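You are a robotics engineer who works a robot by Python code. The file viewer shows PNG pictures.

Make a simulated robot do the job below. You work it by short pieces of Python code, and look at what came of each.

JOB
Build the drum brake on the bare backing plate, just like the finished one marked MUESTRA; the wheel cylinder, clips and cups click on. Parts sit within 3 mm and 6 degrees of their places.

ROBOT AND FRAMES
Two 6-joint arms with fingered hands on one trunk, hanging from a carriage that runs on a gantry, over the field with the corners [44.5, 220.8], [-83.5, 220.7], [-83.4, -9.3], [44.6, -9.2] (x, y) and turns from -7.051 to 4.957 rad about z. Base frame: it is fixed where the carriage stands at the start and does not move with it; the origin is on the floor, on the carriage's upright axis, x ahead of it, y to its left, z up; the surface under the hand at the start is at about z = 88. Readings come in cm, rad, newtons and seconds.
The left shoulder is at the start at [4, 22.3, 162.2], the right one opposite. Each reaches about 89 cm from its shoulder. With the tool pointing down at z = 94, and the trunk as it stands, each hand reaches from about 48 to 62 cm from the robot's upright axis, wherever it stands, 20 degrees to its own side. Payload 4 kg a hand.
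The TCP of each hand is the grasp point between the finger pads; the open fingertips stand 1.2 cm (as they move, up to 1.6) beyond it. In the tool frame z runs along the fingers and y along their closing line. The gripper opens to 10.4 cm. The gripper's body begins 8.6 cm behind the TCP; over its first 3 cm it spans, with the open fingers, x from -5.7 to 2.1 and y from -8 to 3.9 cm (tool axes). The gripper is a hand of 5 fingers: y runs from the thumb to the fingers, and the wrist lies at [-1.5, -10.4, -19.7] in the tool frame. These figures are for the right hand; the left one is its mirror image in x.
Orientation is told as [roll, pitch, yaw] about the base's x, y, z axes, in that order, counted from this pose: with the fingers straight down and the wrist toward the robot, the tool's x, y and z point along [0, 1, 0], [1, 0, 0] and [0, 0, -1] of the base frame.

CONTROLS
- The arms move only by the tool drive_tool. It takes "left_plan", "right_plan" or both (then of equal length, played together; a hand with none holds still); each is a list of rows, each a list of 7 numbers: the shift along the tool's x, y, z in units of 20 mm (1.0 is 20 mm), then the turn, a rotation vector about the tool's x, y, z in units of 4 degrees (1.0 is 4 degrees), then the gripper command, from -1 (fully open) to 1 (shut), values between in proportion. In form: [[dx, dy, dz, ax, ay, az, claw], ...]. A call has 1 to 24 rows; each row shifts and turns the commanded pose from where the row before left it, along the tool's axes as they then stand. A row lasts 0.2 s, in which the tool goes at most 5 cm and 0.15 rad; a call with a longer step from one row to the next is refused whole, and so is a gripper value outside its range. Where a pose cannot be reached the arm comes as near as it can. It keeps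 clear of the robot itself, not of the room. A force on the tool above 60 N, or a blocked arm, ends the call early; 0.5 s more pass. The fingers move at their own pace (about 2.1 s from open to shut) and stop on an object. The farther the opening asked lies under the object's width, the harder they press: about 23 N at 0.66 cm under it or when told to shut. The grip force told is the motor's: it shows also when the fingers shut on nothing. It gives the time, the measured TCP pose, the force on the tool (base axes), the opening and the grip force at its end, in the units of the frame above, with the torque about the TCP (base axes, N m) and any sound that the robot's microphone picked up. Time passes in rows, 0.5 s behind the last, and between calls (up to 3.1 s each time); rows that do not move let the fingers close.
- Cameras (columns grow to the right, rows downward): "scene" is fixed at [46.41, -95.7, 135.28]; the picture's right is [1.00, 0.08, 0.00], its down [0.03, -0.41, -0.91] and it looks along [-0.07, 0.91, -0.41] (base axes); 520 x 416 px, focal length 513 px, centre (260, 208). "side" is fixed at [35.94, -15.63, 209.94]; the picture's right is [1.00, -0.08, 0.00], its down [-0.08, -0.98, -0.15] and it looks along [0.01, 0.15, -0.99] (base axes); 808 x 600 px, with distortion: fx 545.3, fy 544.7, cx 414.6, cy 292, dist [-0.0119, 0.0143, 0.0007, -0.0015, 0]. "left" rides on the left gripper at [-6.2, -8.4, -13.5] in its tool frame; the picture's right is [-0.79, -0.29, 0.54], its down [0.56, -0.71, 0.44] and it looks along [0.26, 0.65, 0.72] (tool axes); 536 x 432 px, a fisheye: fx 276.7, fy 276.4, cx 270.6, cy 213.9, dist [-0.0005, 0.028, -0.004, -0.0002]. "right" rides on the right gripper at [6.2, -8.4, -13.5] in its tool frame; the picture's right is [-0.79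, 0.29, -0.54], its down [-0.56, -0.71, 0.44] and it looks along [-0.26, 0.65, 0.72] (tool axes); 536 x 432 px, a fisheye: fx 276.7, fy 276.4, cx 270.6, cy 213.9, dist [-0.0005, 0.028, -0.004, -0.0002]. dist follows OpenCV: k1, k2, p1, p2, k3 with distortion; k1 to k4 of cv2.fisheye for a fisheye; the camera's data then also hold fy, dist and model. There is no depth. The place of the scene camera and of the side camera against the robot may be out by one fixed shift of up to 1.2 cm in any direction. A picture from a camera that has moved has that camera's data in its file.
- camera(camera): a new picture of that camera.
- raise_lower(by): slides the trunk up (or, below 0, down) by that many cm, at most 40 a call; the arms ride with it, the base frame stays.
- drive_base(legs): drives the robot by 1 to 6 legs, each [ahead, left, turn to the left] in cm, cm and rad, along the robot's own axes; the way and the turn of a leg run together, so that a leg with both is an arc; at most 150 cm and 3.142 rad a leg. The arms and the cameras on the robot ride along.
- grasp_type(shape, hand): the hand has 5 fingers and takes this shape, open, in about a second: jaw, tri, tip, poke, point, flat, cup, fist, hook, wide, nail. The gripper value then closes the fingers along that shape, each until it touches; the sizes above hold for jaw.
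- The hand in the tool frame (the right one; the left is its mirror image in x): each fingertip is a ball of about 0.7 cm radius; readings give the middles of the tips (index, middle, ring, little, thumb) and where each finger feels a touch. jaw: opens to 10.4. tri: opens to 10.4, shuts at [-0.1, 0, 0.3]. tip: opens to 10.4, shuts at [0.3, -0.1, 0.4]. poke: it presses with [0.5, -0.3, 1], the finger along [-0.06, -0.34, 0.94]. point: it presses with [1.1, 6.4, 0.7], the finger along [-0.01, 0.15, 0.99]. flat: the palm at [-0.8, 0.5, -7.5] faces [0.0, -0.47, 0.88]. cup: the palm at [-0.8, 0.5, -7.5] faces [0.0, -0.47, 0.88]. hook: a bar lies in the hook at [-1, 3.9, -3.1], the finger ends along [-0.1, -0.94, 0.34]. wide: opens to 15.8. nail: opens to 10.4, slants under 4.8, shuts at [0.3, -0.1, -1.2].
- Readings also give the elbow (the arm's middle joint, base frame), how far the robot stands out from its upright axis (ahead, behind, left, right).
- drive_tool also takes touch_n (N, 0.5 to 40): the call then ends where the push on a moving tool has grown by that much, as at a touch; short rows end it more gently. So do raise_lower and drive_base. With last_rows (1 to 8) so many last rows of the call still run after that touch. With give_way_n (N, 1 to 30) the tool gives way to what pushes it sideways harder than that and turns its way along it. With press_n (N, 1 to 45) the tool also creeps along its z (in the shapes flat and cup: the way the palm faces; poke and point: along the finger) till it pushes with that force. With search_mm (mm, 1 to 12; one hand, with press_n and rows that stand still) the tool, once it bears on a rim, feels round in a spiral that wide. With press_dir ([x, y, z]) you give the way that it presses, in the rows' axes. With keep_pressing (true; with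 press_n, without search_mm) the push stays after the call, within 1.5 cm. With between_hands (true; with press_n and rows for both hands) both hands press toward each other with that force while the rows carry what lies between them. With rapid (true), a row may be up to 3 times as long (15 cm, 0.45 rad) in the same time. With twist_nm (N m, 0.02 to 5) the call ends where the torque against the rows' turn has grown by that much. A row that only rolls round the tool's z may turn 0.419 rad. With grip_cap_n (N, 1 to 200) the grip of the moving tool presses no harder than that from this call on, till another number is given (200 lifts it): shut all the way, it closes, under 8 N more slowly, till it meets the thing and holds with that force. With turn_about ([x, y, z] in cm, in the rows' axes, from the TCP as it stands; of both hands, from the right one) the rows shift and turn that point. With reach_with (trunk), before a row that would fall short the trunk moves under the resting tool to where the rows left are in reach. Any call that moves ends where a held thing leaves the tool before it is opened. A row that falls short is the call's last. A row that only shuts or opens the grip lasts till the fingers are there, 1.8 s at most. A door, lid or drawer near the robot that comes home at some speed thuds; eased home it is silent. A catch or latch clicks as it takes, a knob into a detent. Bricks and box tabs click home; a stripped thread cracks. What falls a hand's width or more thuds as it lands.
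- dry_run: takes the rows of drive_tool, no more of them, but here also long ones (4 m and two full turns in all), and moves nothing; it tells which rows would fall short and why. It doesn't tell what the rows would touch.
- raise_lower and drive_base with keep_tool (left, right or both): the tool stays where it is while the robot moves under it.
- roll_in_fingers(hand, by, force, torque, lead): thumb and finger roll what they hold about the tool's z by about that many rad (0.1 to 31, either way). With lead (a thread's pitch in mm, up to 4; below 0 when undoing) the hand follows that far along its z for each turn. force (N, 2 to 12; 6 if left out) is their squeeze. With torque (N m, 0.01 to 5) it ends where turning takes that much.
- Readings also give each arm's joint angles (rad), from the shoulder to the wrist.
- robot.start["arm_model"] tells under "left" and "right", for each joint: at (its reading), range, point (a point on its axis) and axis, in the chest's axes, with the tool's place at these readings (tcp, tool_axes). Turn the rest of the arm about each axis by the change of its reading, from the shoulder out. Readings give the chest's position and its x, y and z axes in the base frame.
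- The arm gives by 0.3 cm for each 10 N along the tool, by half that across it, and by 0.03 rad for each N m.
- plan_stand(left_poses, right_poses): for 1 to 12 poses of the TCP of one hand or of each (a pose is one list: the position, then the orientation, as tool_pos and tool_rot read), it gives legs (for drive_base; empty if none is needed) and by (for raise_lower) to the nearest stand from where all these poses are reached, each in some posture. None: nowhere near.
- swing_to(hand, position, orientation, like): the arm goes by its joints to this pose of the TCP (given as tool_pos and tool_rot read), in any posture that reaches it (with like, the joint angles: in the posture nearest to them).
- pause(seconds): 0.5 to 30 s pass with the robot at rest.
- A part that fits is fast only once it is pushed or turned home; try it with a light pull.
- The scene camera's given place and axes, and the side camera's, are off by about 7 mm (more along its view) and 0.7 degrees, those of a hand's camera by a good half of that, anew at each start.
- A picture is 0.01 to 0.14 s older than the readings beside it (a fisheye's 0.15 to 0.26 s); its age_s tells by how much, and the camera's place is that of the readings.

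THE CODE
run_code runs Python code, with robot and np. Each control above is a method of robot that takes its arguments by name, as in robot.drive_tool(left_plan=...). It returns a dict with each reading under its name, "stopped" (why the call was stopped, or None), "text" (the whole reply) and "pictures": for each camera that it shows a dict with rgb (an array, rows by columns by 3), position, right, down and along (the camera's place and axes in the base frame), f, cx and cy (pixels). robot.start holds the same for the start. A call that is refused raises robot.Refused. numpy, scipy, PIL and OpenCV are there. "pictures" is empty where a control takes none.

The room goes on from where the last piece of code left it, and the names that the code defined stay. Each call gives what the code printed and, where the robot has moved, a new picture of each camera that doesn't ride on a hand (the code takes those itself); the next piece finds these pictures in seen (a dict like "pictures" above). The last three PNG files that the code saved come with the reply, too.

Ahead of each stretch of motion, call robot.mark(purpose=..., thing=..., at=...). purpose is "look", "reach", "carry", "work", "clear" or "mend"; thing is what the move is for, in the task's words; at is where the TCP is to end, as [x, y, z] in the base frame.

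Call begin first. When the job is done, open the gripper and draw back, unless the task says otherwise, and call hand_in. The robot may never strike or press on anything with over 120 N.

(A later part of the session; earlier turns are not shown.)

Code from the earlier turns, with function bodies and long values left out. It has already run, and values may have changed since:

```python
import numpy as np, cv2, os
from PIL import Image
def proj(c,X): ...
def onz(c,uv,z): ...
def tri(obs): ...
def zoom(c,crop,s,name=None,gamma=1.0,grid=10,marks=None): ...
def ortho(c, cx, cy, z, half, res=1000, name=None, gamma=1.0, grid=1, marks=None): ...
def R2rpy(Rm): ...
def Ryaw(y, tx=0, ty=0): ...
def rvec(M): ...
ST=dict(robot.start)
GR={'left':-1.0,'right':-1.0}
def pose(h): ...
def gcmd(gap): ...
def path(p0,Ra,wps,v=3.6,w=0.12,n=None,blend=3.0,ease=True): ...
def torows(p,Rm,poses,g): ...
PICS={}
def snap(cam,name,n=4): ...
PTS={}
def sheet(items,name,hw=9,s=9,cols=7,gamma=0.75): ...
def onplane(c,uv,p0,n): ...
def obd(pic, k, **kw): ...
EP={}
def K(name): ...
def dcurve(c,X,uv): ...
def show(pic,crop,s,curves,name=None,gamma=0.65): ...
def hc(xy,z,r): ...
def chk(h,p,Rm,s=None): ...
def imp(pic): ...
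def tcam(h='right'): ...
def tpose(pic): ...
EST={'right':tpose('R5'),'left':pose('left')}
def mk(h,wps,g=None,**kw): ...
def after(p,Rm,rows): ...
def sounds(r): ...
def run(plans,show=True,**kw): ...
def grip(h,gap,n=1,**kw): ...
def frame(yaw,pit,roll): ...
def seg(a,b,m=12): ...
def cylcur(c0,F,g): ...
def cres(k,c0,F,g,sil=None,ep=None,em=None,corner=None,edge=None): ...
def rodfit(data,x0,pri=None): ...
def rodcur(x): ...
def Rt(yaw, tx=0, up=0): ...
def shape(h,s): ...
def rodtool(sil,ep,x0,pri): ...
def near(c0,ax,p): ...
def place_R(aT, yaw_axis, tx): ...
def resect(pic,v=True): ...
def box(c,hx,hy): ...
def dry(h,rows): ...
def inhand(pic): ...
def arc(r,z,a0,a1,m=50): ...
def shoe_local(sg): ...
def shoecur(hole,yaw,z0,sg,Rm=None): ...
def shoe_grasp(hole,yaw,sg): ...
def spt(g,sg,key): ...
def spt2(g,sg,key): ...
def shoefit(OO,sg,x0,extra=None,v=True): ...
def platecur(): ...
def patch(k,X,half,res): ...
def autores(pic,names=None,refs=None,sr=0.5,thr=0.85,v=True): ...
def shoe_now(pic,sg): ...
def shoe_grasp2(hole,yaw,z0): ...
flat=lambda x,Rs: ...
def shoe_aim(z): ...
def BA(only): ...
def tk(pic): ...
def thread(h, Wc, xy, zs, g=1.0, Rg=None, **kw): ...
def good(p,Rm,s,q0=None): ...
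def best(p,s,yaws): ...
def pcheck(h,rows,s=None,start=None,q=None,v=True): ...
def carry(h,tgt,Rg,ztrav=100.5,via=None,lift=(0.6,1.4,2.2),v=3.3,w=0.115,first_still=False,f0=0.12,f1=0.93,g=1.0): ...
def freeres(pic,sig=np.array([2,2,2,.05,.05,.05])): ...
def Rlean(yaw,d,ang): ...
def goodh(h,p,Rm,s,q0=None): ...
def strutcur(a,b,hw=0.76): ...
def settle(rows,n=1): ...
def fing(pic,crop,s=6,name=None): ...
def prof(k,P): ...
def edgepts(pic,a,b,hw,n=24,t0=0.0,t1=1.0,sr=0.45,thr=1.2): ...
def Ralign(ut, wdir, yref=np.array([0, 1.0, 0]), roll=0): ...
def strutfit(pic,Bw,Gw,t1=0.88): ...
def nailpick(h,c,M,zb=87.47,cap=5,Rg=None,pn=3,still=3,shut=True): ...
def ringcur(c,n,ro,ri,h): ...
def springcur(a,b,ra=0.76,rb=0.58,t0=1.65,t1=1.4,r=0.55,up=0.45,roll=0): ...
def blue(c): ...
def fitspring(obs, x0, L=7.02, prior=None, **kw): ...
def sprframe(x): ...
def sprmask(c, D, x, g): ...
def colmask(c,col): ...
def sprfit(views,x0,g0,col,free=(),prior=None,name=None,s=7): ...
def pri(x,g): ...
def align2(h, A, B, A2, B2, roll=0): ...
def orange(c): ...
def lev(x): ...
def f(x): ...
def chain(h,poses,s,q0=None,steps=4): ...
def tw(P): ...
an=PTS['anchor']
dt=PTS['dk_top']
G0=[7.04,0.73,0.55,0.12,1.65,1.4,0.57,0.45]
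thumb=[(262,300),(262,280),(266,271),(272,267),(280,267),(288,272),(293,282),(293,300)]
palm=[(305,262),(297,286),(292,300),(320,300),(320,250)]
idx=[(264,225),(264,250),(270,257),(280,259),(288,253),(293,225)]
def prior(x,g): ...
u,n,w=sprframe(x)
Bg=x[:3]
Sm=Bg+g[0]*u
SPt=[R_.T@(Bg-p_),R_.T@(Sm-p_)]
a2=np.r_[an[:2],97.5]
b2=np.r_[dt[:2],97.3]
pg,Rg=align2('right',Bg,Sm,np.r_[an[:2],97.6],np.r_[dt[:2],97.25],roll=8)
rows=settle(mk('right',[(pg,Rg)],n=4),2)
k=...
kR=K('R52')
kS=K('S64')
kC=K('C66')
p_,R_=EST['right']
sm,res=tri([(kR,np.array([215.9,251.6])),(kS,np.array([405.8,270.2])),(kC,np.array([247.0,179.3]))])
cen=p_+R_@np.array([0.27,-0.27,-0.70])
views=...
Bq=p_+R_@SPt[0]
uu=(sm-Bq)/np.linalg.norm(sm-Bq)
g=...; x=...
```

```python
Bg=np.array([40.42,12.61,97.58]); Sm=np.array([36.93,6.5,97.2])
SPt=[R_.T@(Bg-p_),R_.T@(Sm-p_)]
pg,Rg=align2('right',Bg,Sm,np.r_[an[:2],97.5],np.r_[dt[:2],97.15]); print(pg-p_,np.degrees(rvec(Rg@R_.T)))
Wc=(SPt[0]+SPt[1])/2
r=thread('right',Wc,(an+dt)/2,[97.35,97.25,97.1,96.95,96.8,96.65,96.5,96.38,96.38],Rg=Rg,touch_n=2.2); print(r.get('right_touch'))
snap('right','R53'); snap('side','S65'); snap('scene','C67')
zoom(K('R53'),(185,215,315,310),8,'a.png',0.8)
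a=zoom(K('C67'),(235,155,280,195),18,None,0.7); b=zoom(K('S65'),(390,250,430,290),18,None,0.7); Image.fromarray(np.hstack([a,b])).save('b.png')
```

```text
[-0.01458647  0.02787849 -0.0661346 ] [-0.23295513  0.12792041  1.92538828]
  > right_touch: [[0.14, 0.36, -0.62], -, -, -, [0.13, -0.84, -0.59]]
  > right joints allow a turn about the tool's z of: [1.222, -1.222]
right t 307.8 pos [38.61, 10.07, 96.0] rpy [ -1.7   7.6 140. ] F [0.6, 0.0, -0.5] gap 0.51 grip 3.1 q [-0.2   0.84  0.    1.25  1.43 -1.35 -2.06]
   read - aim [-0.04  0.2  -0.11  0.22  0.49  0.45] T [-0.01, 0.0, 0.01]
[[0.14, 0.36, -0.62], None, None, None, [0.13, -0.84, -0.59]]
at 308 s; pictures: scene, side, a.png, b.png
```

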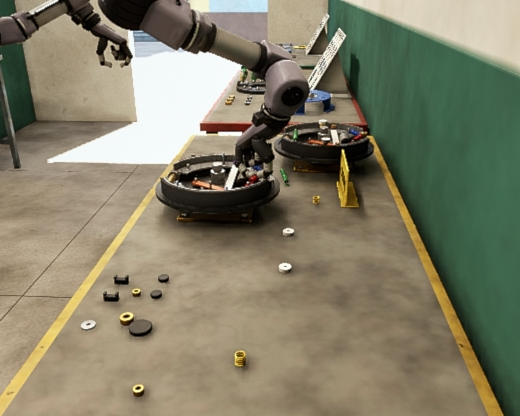

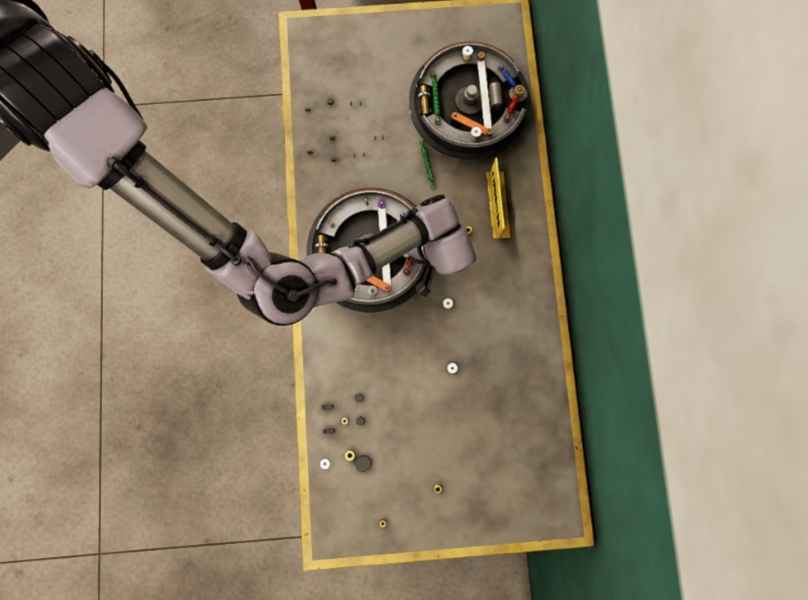

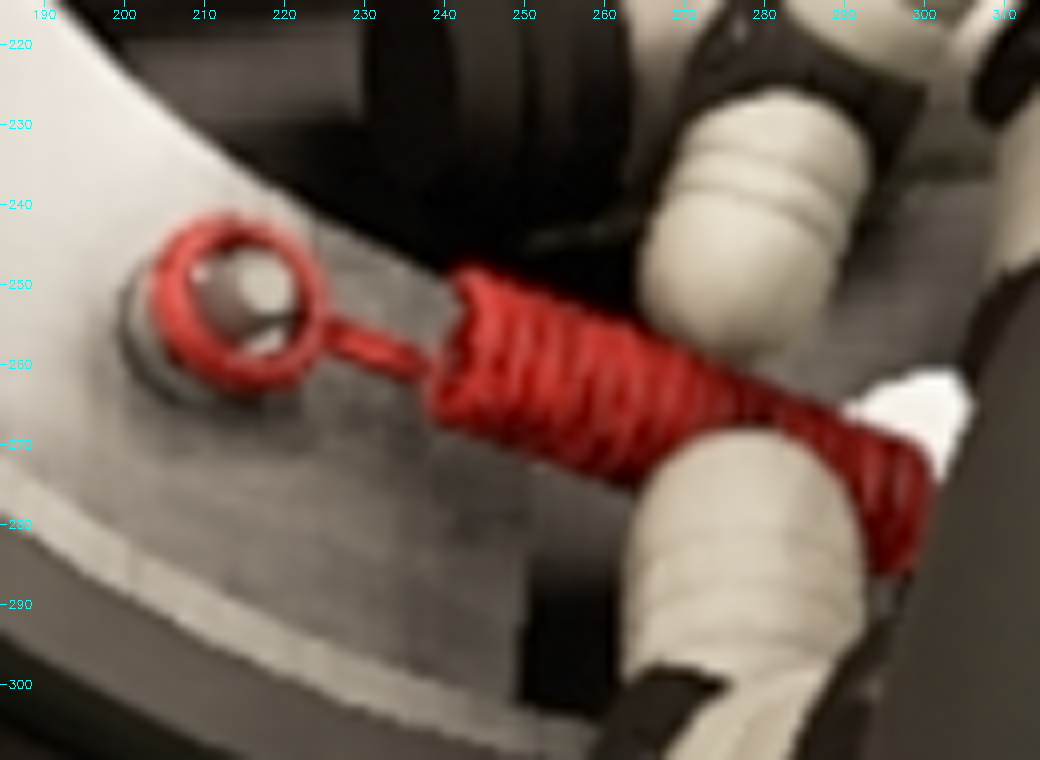

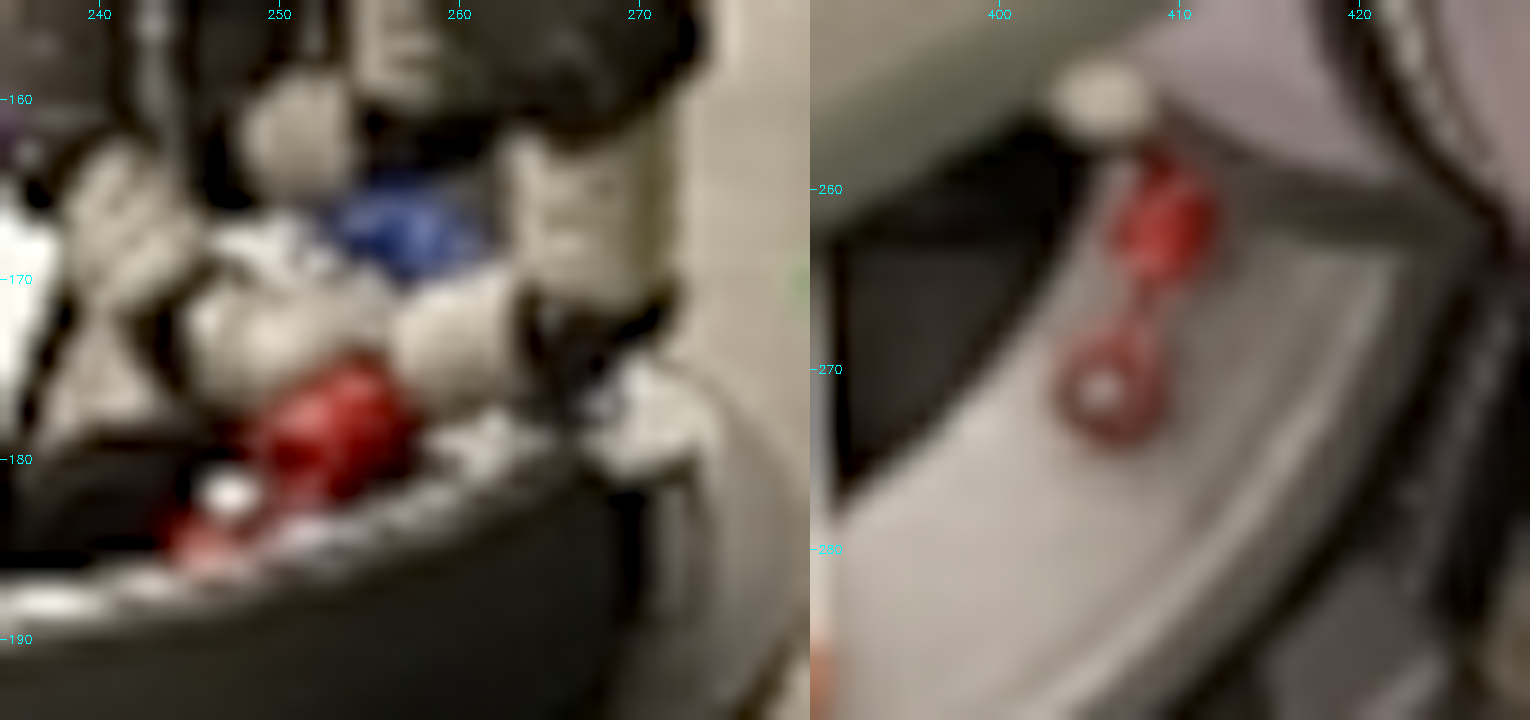

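```python
robot.mark(purpose='clear',thing='red spring',at=[38.6,10.0,101.0])
r=grip('right',1.4,n=3); print(r.get('right_touch'))
snap('right','R54'); zoom(K('R54'),(185,215,335,320),7,'a.png',0.8)
```

```text
> right_mean force: [0.12, -0.03, -0.2]
  > right joints allow a turn about the tool's z of: [1.222, -1.222]
right t 309.6 pos [38.59, 10.1, 96.0] rpy [ -1.7   7.6 140. ] F [-0.2, -0.6, -0.1] gap 1.36 grip 0.1 q [-0.2   0.84  0.    1.25  1.43 -1.35 -2.06]
   read - aim [-0.06  0.23 -0.11  0.22  0.49  0.45] T [-0.02, -0.01, -0.02]
None
at 310 s; pictures: scene, side, a.png
```

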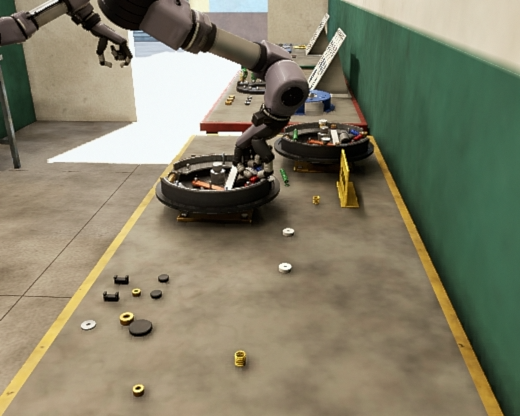

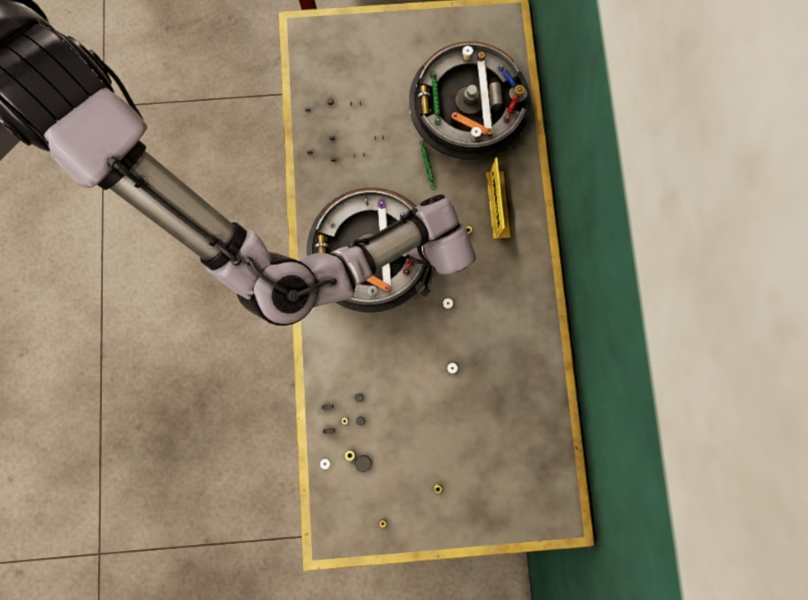

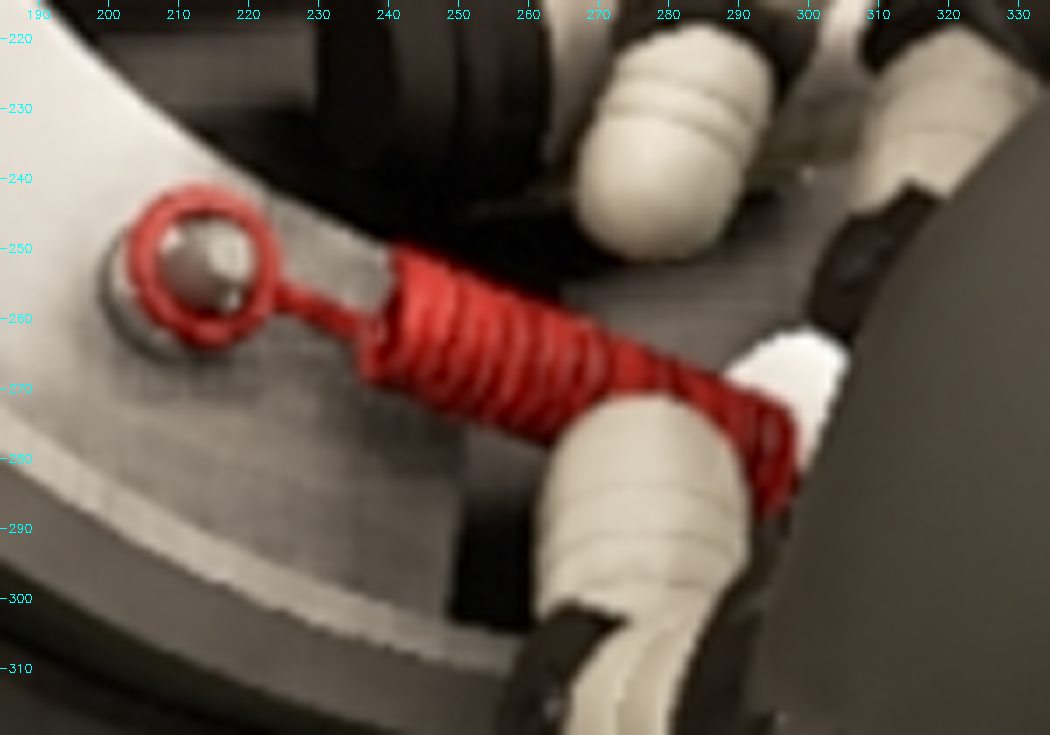

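```python
ga=np.array([44.81,27.67,88.06]); gb=np.array([42.96,38.62,88.06]); gc=(ga+gb)/2
SC=np.array([54.57,45.79])
Rg=Rlean(-15,-92,12); Mn=np.array([0.38,-0.22,-0.47])
tg=np.r_[gc[:2],87.98]-Rg@Mn; print(tg)
HP={'idxDIP':[1.75,4.5,-2.1],'idxP1':[1.75,5.5,-3.5],'idxP2':[1.75,5.5,-4.7],'idxP3':[1.75,5.3,-5.9],'knuck':[2.1,3.9,-8.6],'mid':[-0.2,3.9,-4],'midlow':[-1,2.8,-2.2],'ringlow':[-2.7,2.5,-2.6],'litlow':[-4.4,2,-3.2]}
for back in (0,1.5,3,4.5,6):
    p=tg-Rg[:,2]*back
    print(back,{n:(round(float(np.linalg.norm((p+Rg@np.array(v))[:2]-SC)),1),round(float((p+Rg@np.array(v))[2]),1)) for n,v in HP.items()})
EST['right']=pose('right'); p_,R_=EST['right']
hov=tg-Rg[:,2]*2.4
poses=[(p_+[0,0,z],R_) for z in (0.7,1.8,3.2)]
poses+=path(poses[-1][0],R_,[(np.array([39,12,102.5]),Ryaw(120)),(np.array([41,21,102.5]),Rlean(50,-92,4)),(tg-Rg[:,2]*12+[-0.7,0,0],Rlean(-10,-92,11)),(tg-Rg[:,2]*6,Rg),(hov,Rg)],v=3.0,w=0.125,blend=2.5)
g=np.interp(np.arange(len(poses)),[4,12],[GR['right'],gcmd(2.3)])
rows=settle(torows(p_,R_,poses,g),2)
print(pcheck('right',rows),dry('right',rows))
```

```text
[44.00288289 32.82783392 87.43299973]
0 {'idxDIP': (14.1, 89.6), 'idxP1': (14.3, 91.0), 'idxP2': (14.5, 92.1), 'idxP3': (14.8, 93.3), 'knuck': (15.1, 96.1), 'mid': (16.5, 91.1), 'midlow': (17.1, 89.3), 'ringlow': (18.9, 89.3), 'litlow': (20.7, 89.6)}
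1.5 {'idxDIP': (14.4, 91.1), 'idxP1': (14.6, 92.4), 'idxP2': (14.8, 93.6), 'idxP3': (15.1, 94.8), 'knuck': (15.4, 97.6), 'mid': (16.8, 92.6), 'midlow': (17.4, 90.7), 'ringlow': (19.2, 90.8), 'litlow': (21.0, 91.0)}
3 {'idxDIP': (14.7, 92.6), 'idxP1': (14.9, 93.9), 'idxP2': (15.1, 95.1), 'idxP3': (15.4, 96.2), 'knuck': (15.7, 99.0), 'mid': (17.1, 94.1), 'midlow': (17.7, 92.2), 'ringlow': (19.5, 92.2), 'litlow': (21.3, 92.5)}
4.5 {'idxDIP': (15.0, 94.0), 'idxP1': (15.2, 95.4), 'idxP2': (15.4, 96.5), 'idxP3': (15.7, 97.7), 'knuck': (16.0, 100.5), 'mid': (17.3, 95.5), 'midlow': (18.0, 93.7), 'ringlow': (19.7, 93.7), 'litlow': (21.6, 94.0)}
6 {'idxDIP': (15.3, 95.5), 'idxP1': (15.5, 96.8), 'idxP2': (15.7, 98.0), 'idxP3': (16.0, 99.2), 'knuck': (16.3, 102.0), 'mid': (17.6, 97.0), 'midlow': (18.3, 95.1), 'ringlow': (20.0, 95.2), 'litlow': (21.9, 95.4)}
ik ok True n 31 min margin 0.55  min q2 0.19  min|q5| 0.40  min elbow 1.05  max step 0.31
True True
at 310 s; pictures: scene, side
```

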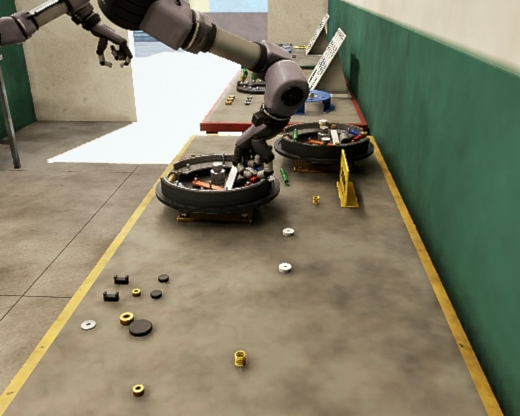

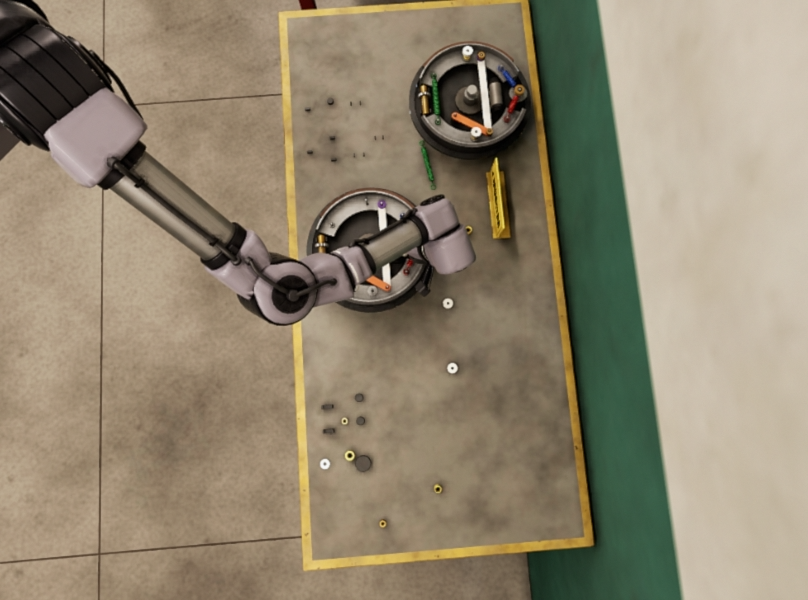

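```python
poses=[(p_+[0,0,z],R_) for z in (0.7,1.9,3.4)]
poses+=path(poses[-1][0],R_,[(np.array([39,12,102.3]),Ryaw(122)),(np.array([41,21,102.3]),Rlean(50,-92,4)),(tg-Rg[:,2]*11.5+[-0.7,0,0],Rlean(-8,-92,11)),(tg-Rg[:,2]*6,Rg)],v=3.2,w=0.14,blend=2.5)
print(len(poses))
g=np.interp(np.arange(len(poses)),[4,12],[GR['right'],gcmd(2.3)])
rows=settle(torows(p_,R_,poses,g),1)
print(max(np.linalg.norm(r[3:6])*4*np.pi/180 for r in rows))
if pcheck('right',rows) and dry('right',rows):
    r=run({'right':rows[:3]},show=False) if len(rows)>24 else None
    robot.mark(purpose='reach',thing='green spring',at=[float(v) for v in tg])
    r=run({'right':rows[3:] if len(rows)>24 else rows})
    snap('right','R55'); snap('side','S66'); snap('scene','C68')
    show('R55',(0,0,536,432),2,springcur(ga,gb,ra=0.55,rb=0.55,t0=1.35,t1=1.35)+[hc(SC,93.38,14),hc(SC,92.2,14)],'a.png',gamma=0.7)
    ortho(K('S66'),37,11,95.8,7,840,'b.png',0.7,grid=1)
```

```text
25
0.1396477712018736
ik ok True n 26 min margin 0.56  min q2 0.22  min|q5| 0.41  min elbow 1.25  max step 0.34
  > right joints allow a turn about the tool's z of: [1.047, -1.222]
  > right joints allow a turn about the tool's z of: [1.745, -2.269]
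right t 315.7 pos [44.0, 31.59, 93.33] rpy [ 11.4   2.3 -14.8] F [0.3, 0.1, 0.0] gap 2.21 grip 0.1 q [-0.03  0.22  0.    1.24 -0.34 -0.8   1.38]
   read - aim [ 0.04  0.01  0.03 -0.37 -0.24 -0.04] T [-0.01, -0.01, 0.03]
at 316 s; pictures: scene, side, a.png, b.png
```

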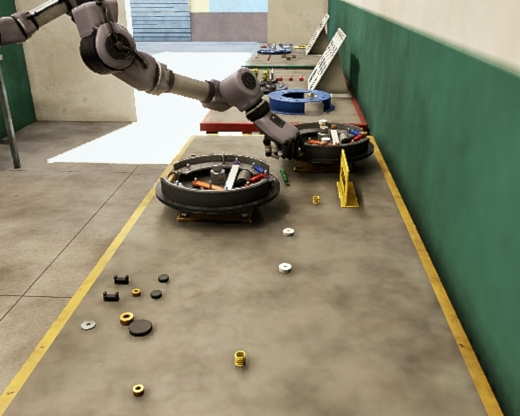

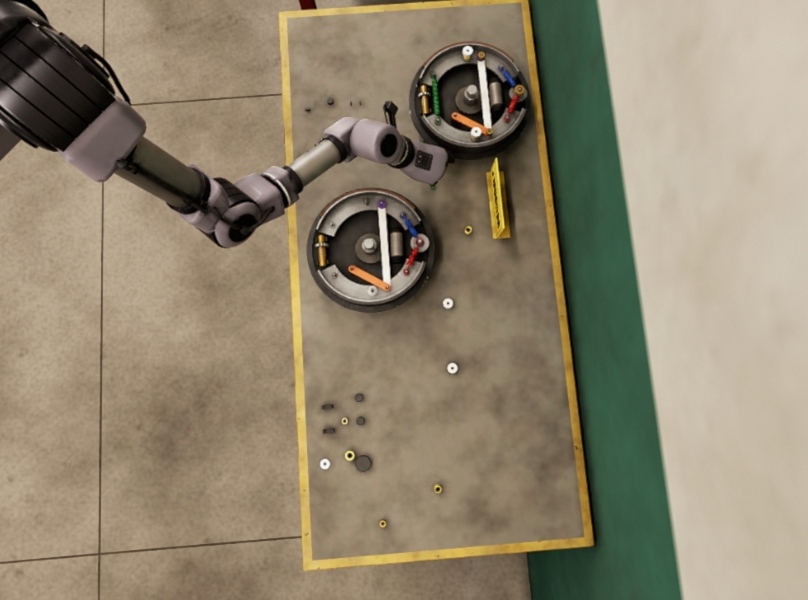

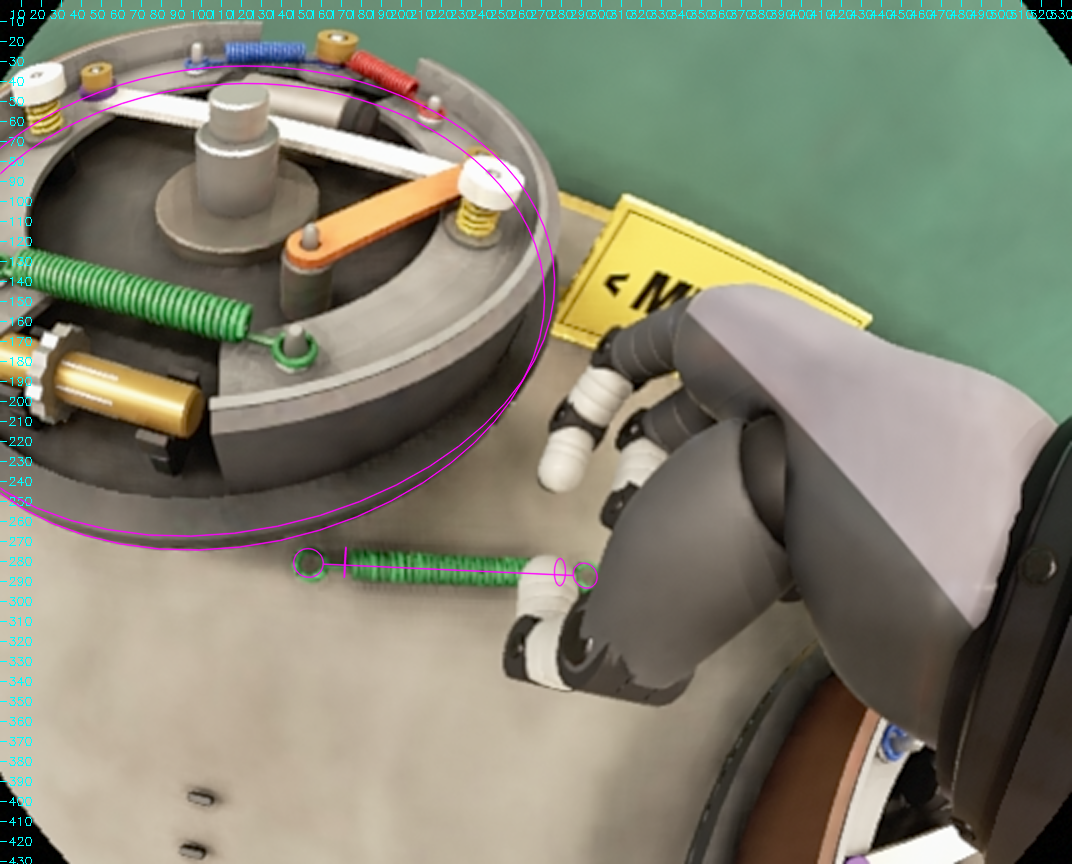

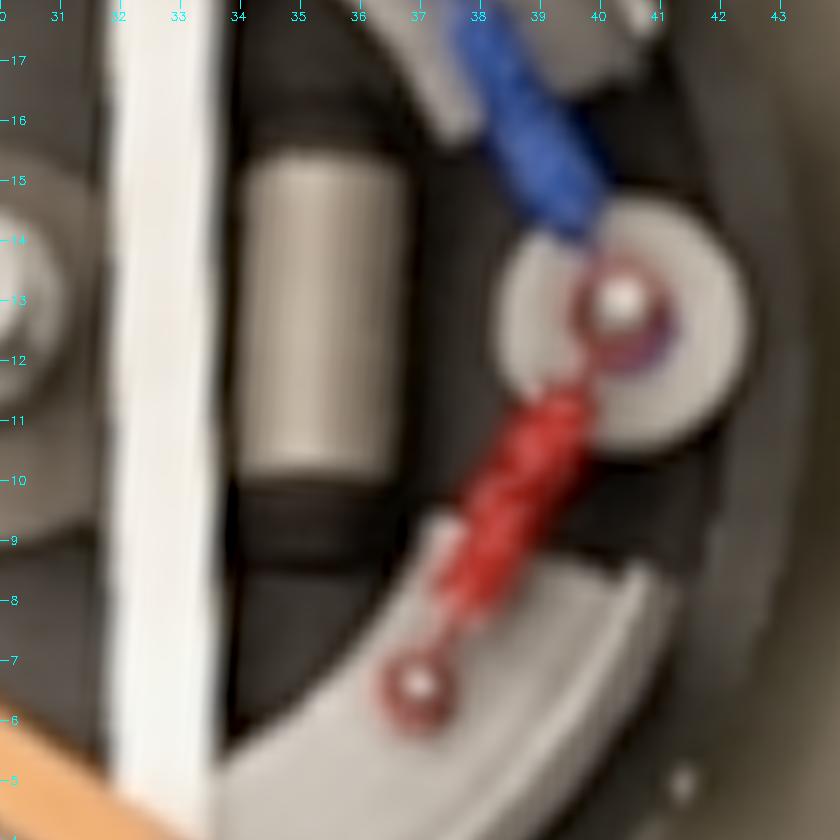

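```python
k=K('R55')
show('R55',(135,255,315,310),6,springcur(ga,gb,ra=0.55,rb=0.55,t0=1.35,t1=1.35),'a.png',gamma=0.8)
zoom(k,(0,5,130,85),9,'b.png',0.8)
zoom(k,(140,5,270,135),8,'c.png',0.8)
```

```text
at 316 s; pictures: a.png, b.png, c.png
```

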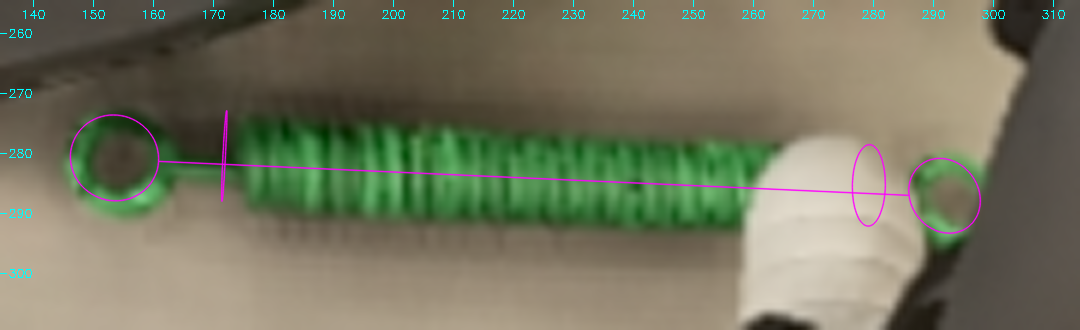

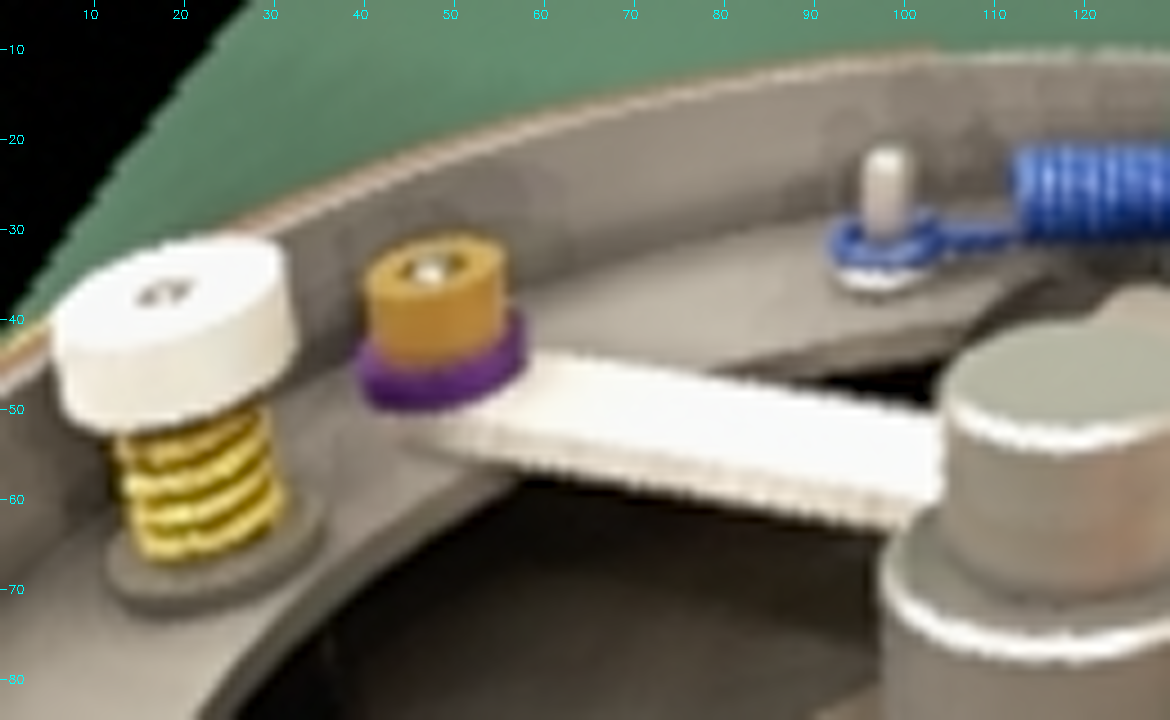

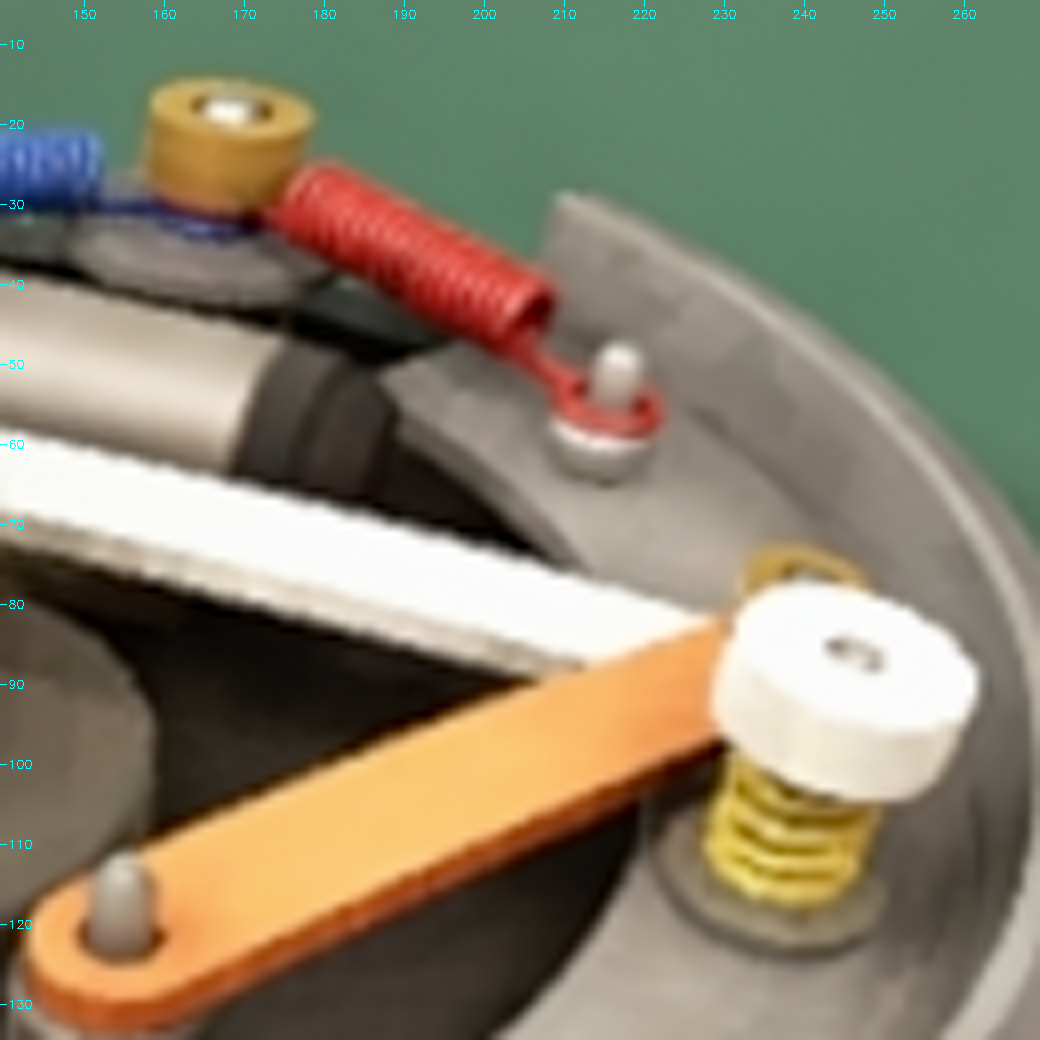

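```python
nb=onz(k,np.array([154.2,282.0]),88.06); na=onz(k,np.array([292.5,287.7]),88.06); print(na,nb,np.linalg.norm(na-nb))
off=tpose('R55')[0]-PICS['R55']['tp']; print(off)
gc2=(na+nb)/2-off*[1,1,0]; print(gc2,gc)
EST['right']=(pose('right')[0],Rg); p_,R_=EST['right']
tg=np.r_[gc2[:2],88.0]-Rg@Mn; print(tg)
rows=torows(p_,R_,[(tg-Rg[:,2]*b,Rg) for b in (5.0,3.8,2.6,1.6,0.9,0.45,0.25)],GR['right'])
r=run({'right':rows},touch_n=4); print(r.get('right_touch'))
if not r.get('stopped'):
    r=run({'right':[[0,0,0,0,0,0,GR['right']]]*3},press_n=3,press_dir=[float(v) for v in Rg.T@np.array([0,0,-1.])]); print(r.get('right_touch'))
snap('right','R56'); zoom(K('R56'),(130,130,400,370),4,'a.png',0.8)
```

```text
[44.75813166 27.61247074 88.06      ] [42.87409194 38.54611194 88.06      ] 11.094778746765888
[-0.29164687 -0.14128589 -0.09150308]
[44.10775867 33.22057723 88.06      ] [43.885 33.145 88.06 ]
[44.22564156 32.90341115 87.45299973]
  > right joints allow a turn about the tool's z of: [1.047, -0.524]
right t 318.7 pos [44.18, 32.54, 87.6] rpy [ 11.4   2.4 -14.7] F [0.2, -0.2, -0.1] gap 2.21 grip 0.1 q [ 0.1   0.18  0.    0.87 -0.5  -0.58  1.53]
   read - aim [-0.04 -0.31 -0.1  -0.36 -0.19  0.07] T [-0.01, -0.02, -0.01]
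None
  > right_mean force: [-0.18, -0.04, 1.87]
  > right_touch: [[0.26, 1.47, -0.58], -, -, -, [-0.4, -1.3, -0.65]]
  > right joints allow a turn about the tool's z of: [1.047, -0.524]
right t 319.6 pos [44.28, 32.69, 87.31] rpy [ 11.6   2.4 -14.8] F [-0.3, -0.5, 3.9] gap 2.31 grip 0.0 q [ 0.11  0.18  0.    0.86 -0.51 -0.57  1.54]
   read - aim [ 0.06 -0.16 -0.39 -0.19 -0.23 -0.05] T [-0.02, -0.01, -0.01]
[[0.26, 1.47, -0.58], None, None, None, [-0.4, -1.3, -0.65]]
at 320 s; pictures: scene, side, a.png
```

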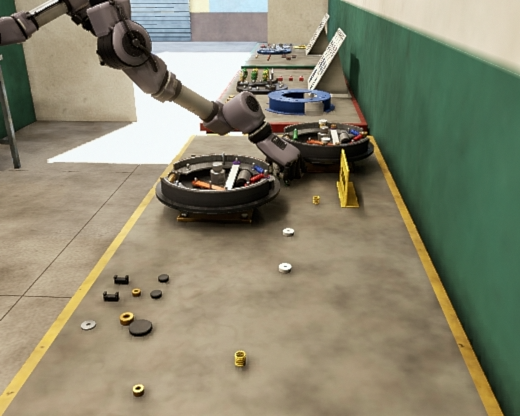

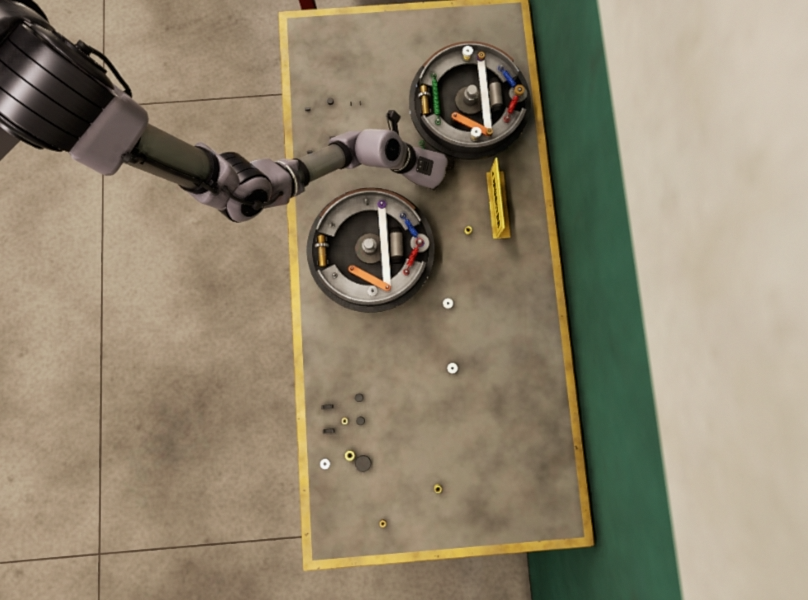

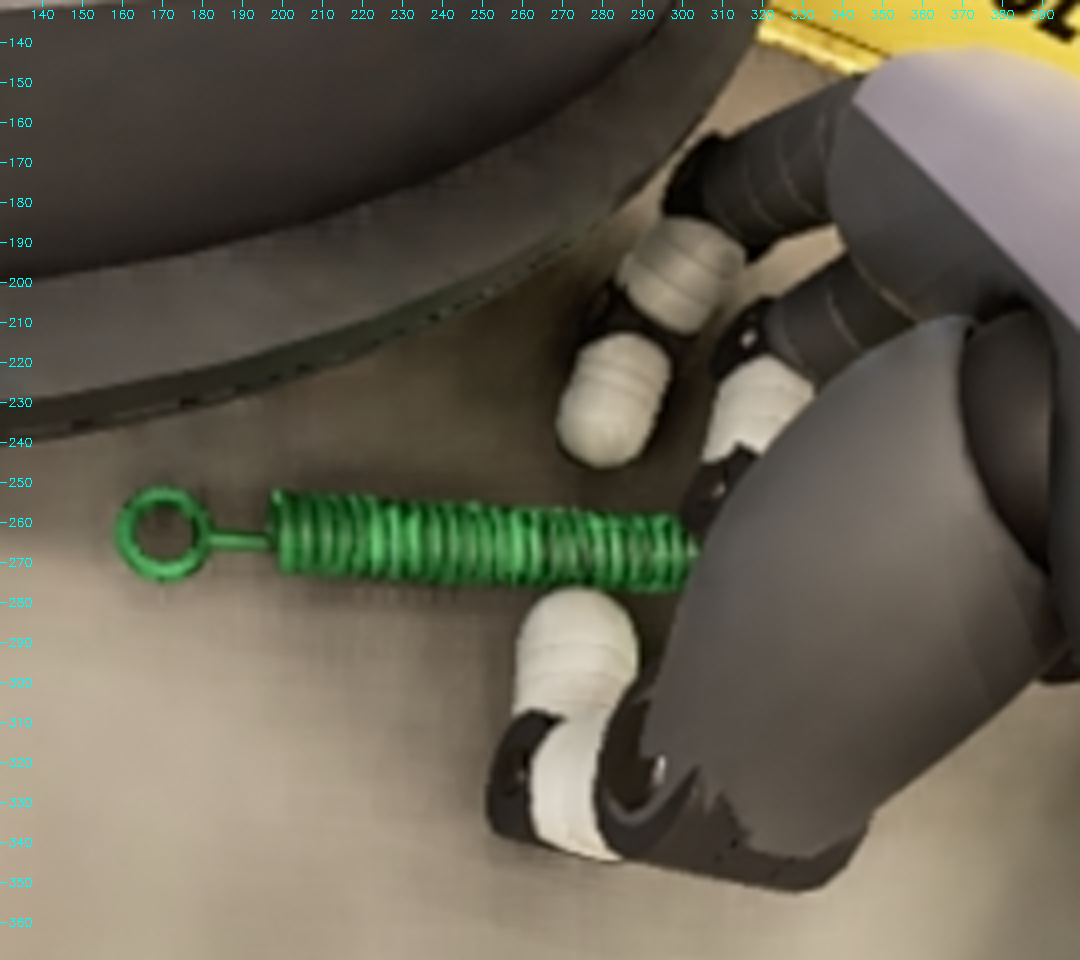

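```python
p_,R_=pose('right'); t=tk('R56'); nz=R_.T@np.array([0,0,1.]); P0=np.array([-0.07,0.08,-0.615])+0.12*nz
rg=np.ravel(onplane(t,np.array([170.0,262.8]),P0,nz)); print(rg)
b1=np.ravel(onplane(t,np.array([204.0,263.0]),P0+0.45*nz,nz)); b2=np.ravel(onplane(t,np.array([296.0,267.7]),P0+0.45*nz,nz)); uu=(b2-b1)/np.linalg.norm(b2-b1); print(b1,b2,uu)
print('centre in tool',rg+5.55*uu+0.45*nz)
```

```text
[ 5.49651441 -2.79647687  0.52577688]
[ 3.97304612 -2.0936293  -0.27611392] [-0.84584089  0.16613601 -1.35992555] [-0.88718602  0.41603636 -0.19953623]
centre in tool [ 0.66283543 -0.50636952 -1.02211068]
at 320 s; pictures: none, as the robot has not moved
```

```python
EST['right']=pose('right'); p_,R_=EST['right']; ug=(gb-ga)/np.linalg.norm(gb-ga)
rows=settle(torows(p_,R_,[(p_+0.2*ug+[-0.03,0,0.13],R_),(p_+0.38*ug+[-0.08,0,0.1],R_)],GR['right']),1)
r=run({'right':rows},touch_n=4); print(r.get('right_touch'))
pd=[float(v) for v in R_.T@np.array([0,0,-1.])]
if not r.get('stopped'):
    r=grip('right',0,grip_cap_n=6,press_n=3,press_dir=pd); print(ST['right_fingertips'],r.get('right_touch'))
snap('right','R57'); zoom(K('R57'),(130,130,400,370),4,'a.png',0.8)
```

```text
> right_touch: [[0.28, 1.37, -0.51], -, -, -, [-0.33, -1.41, -0.46]]
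  > right joints allow a turn about the tool's z of: [1.047, -0.524]
right t 320.5 pos [44.21, 33.08, 87.48] rpy [ 11.5   2.3 -14.8] F [0.4, -1.6, 4.6] gap 2.23 grip 0.1 q [ 0.11  0.18  0.    0.86 -0.52 -0.58  1.54]
   read - aim [ 0.07  0.02  0.07 -0.08 -0.1  -0.05] T [-0.01, -0.04, -0.03]
[[0.28, 1.37, -0.51], None, None, None, [-0.33, -1.41, -0.46]]
  > right_touch: [[0.34, 0.47, -0.83], -, -, -, [-0.16, -0.77, -0.81]]
  > right joints allow a turn about the tool's z of: [1.047, -0.524]
right t 321.2 pos [44.1, 33.06, 87.4] rpy [ 11.6   2.4 -14.7] F [-0.5, 0.4, 3.1] gap 1.28 grip 0.7 q [ 0.11  0.17  0.    0.86 -0.52 -0.58  1.54]
   read - aim [-0.04 -0.   -0.01 -0.    0.    0.06] T [0.02, -0.01, -0.02]
[[0.63, 1.0, -1.25], [-0.98, -0.45, -4.73], [-2.6, -0.73, -5.48], [-4.26, -0.91, -6.23], [0.07, -1.48, -1.31]] [[0.34, 0.47, -0.83], None, None, None, [-0.16, -0.77, -0.81]]
at 321 s; pictures: scene, side, a.png
```

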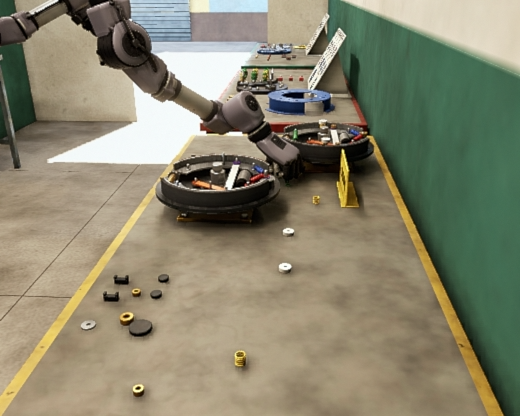

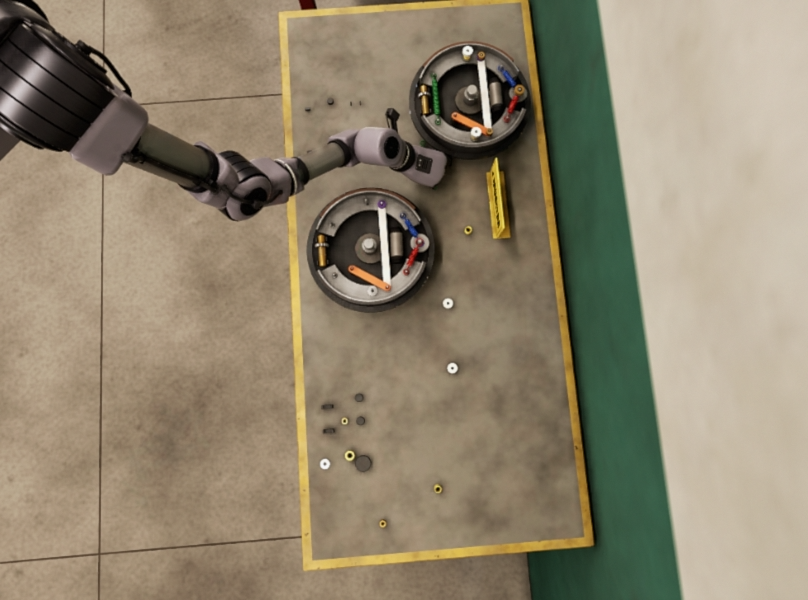

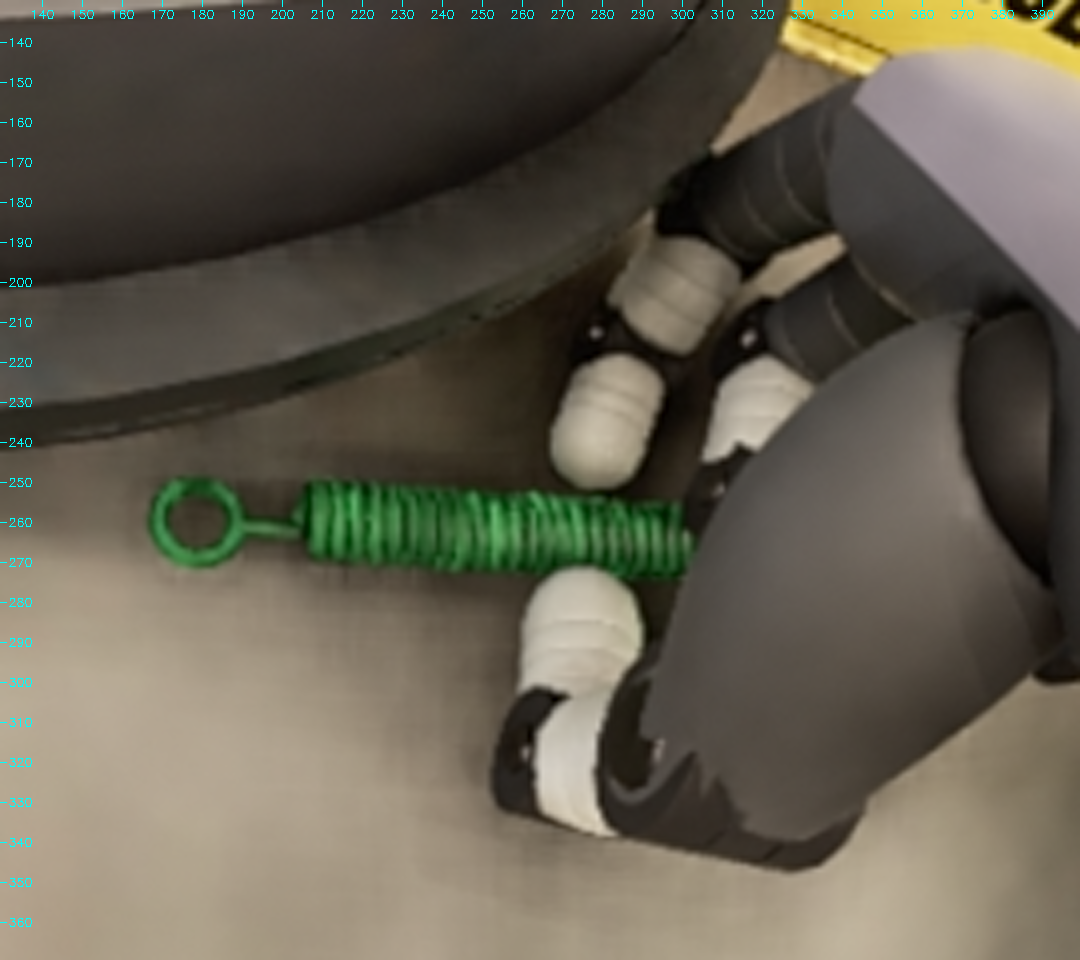

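```python
r=grip('right',0,n=5,grip_cap_n=7,press_n=3,press_dir=pd); print(ST['right_fingertips'],r.get('right_touch'))
snap('right','R58'); zoom(K('R58'),(130,130,400,370),4,'a.png',0.8)
```

```text
> right_mean force: [-0.3, -0.39, 2.64]
  > right_touch: [[0.38, 0.56, -1.12], -, -, -, [0.2, -0.74, -1.15]]
  > right joints allow a turn about the tool's z of: [1.047, -0.524]
right t 322.7 pos [44.13, 33.02, 87.35] rpy [ 11.5   2.2 -14.9] F [0.4, 0.3, 2.6] gap 0.86 grip 6.7 q [ 0.11  0.17  0.    0.86 -0.52 -0.57  1.54]
   read - aim [ 0.03 -0.04 -0.05 -0.15 -0.14 -0.17] T [0.0, -0.03, 0.03]
[[0.68, 0.8, -1.24], [-1.01, -0.25, -5.71], [-2.67, -0.5, -6.33], [-4.34, -0.67, -6.94], [-0.02, -1.38, -1.47]] [[0.38, 0.56, -1.12], None, None, None, [0.2, -0.74, -1.15]]
at 323 s; pictures: scene, side, a.png
```

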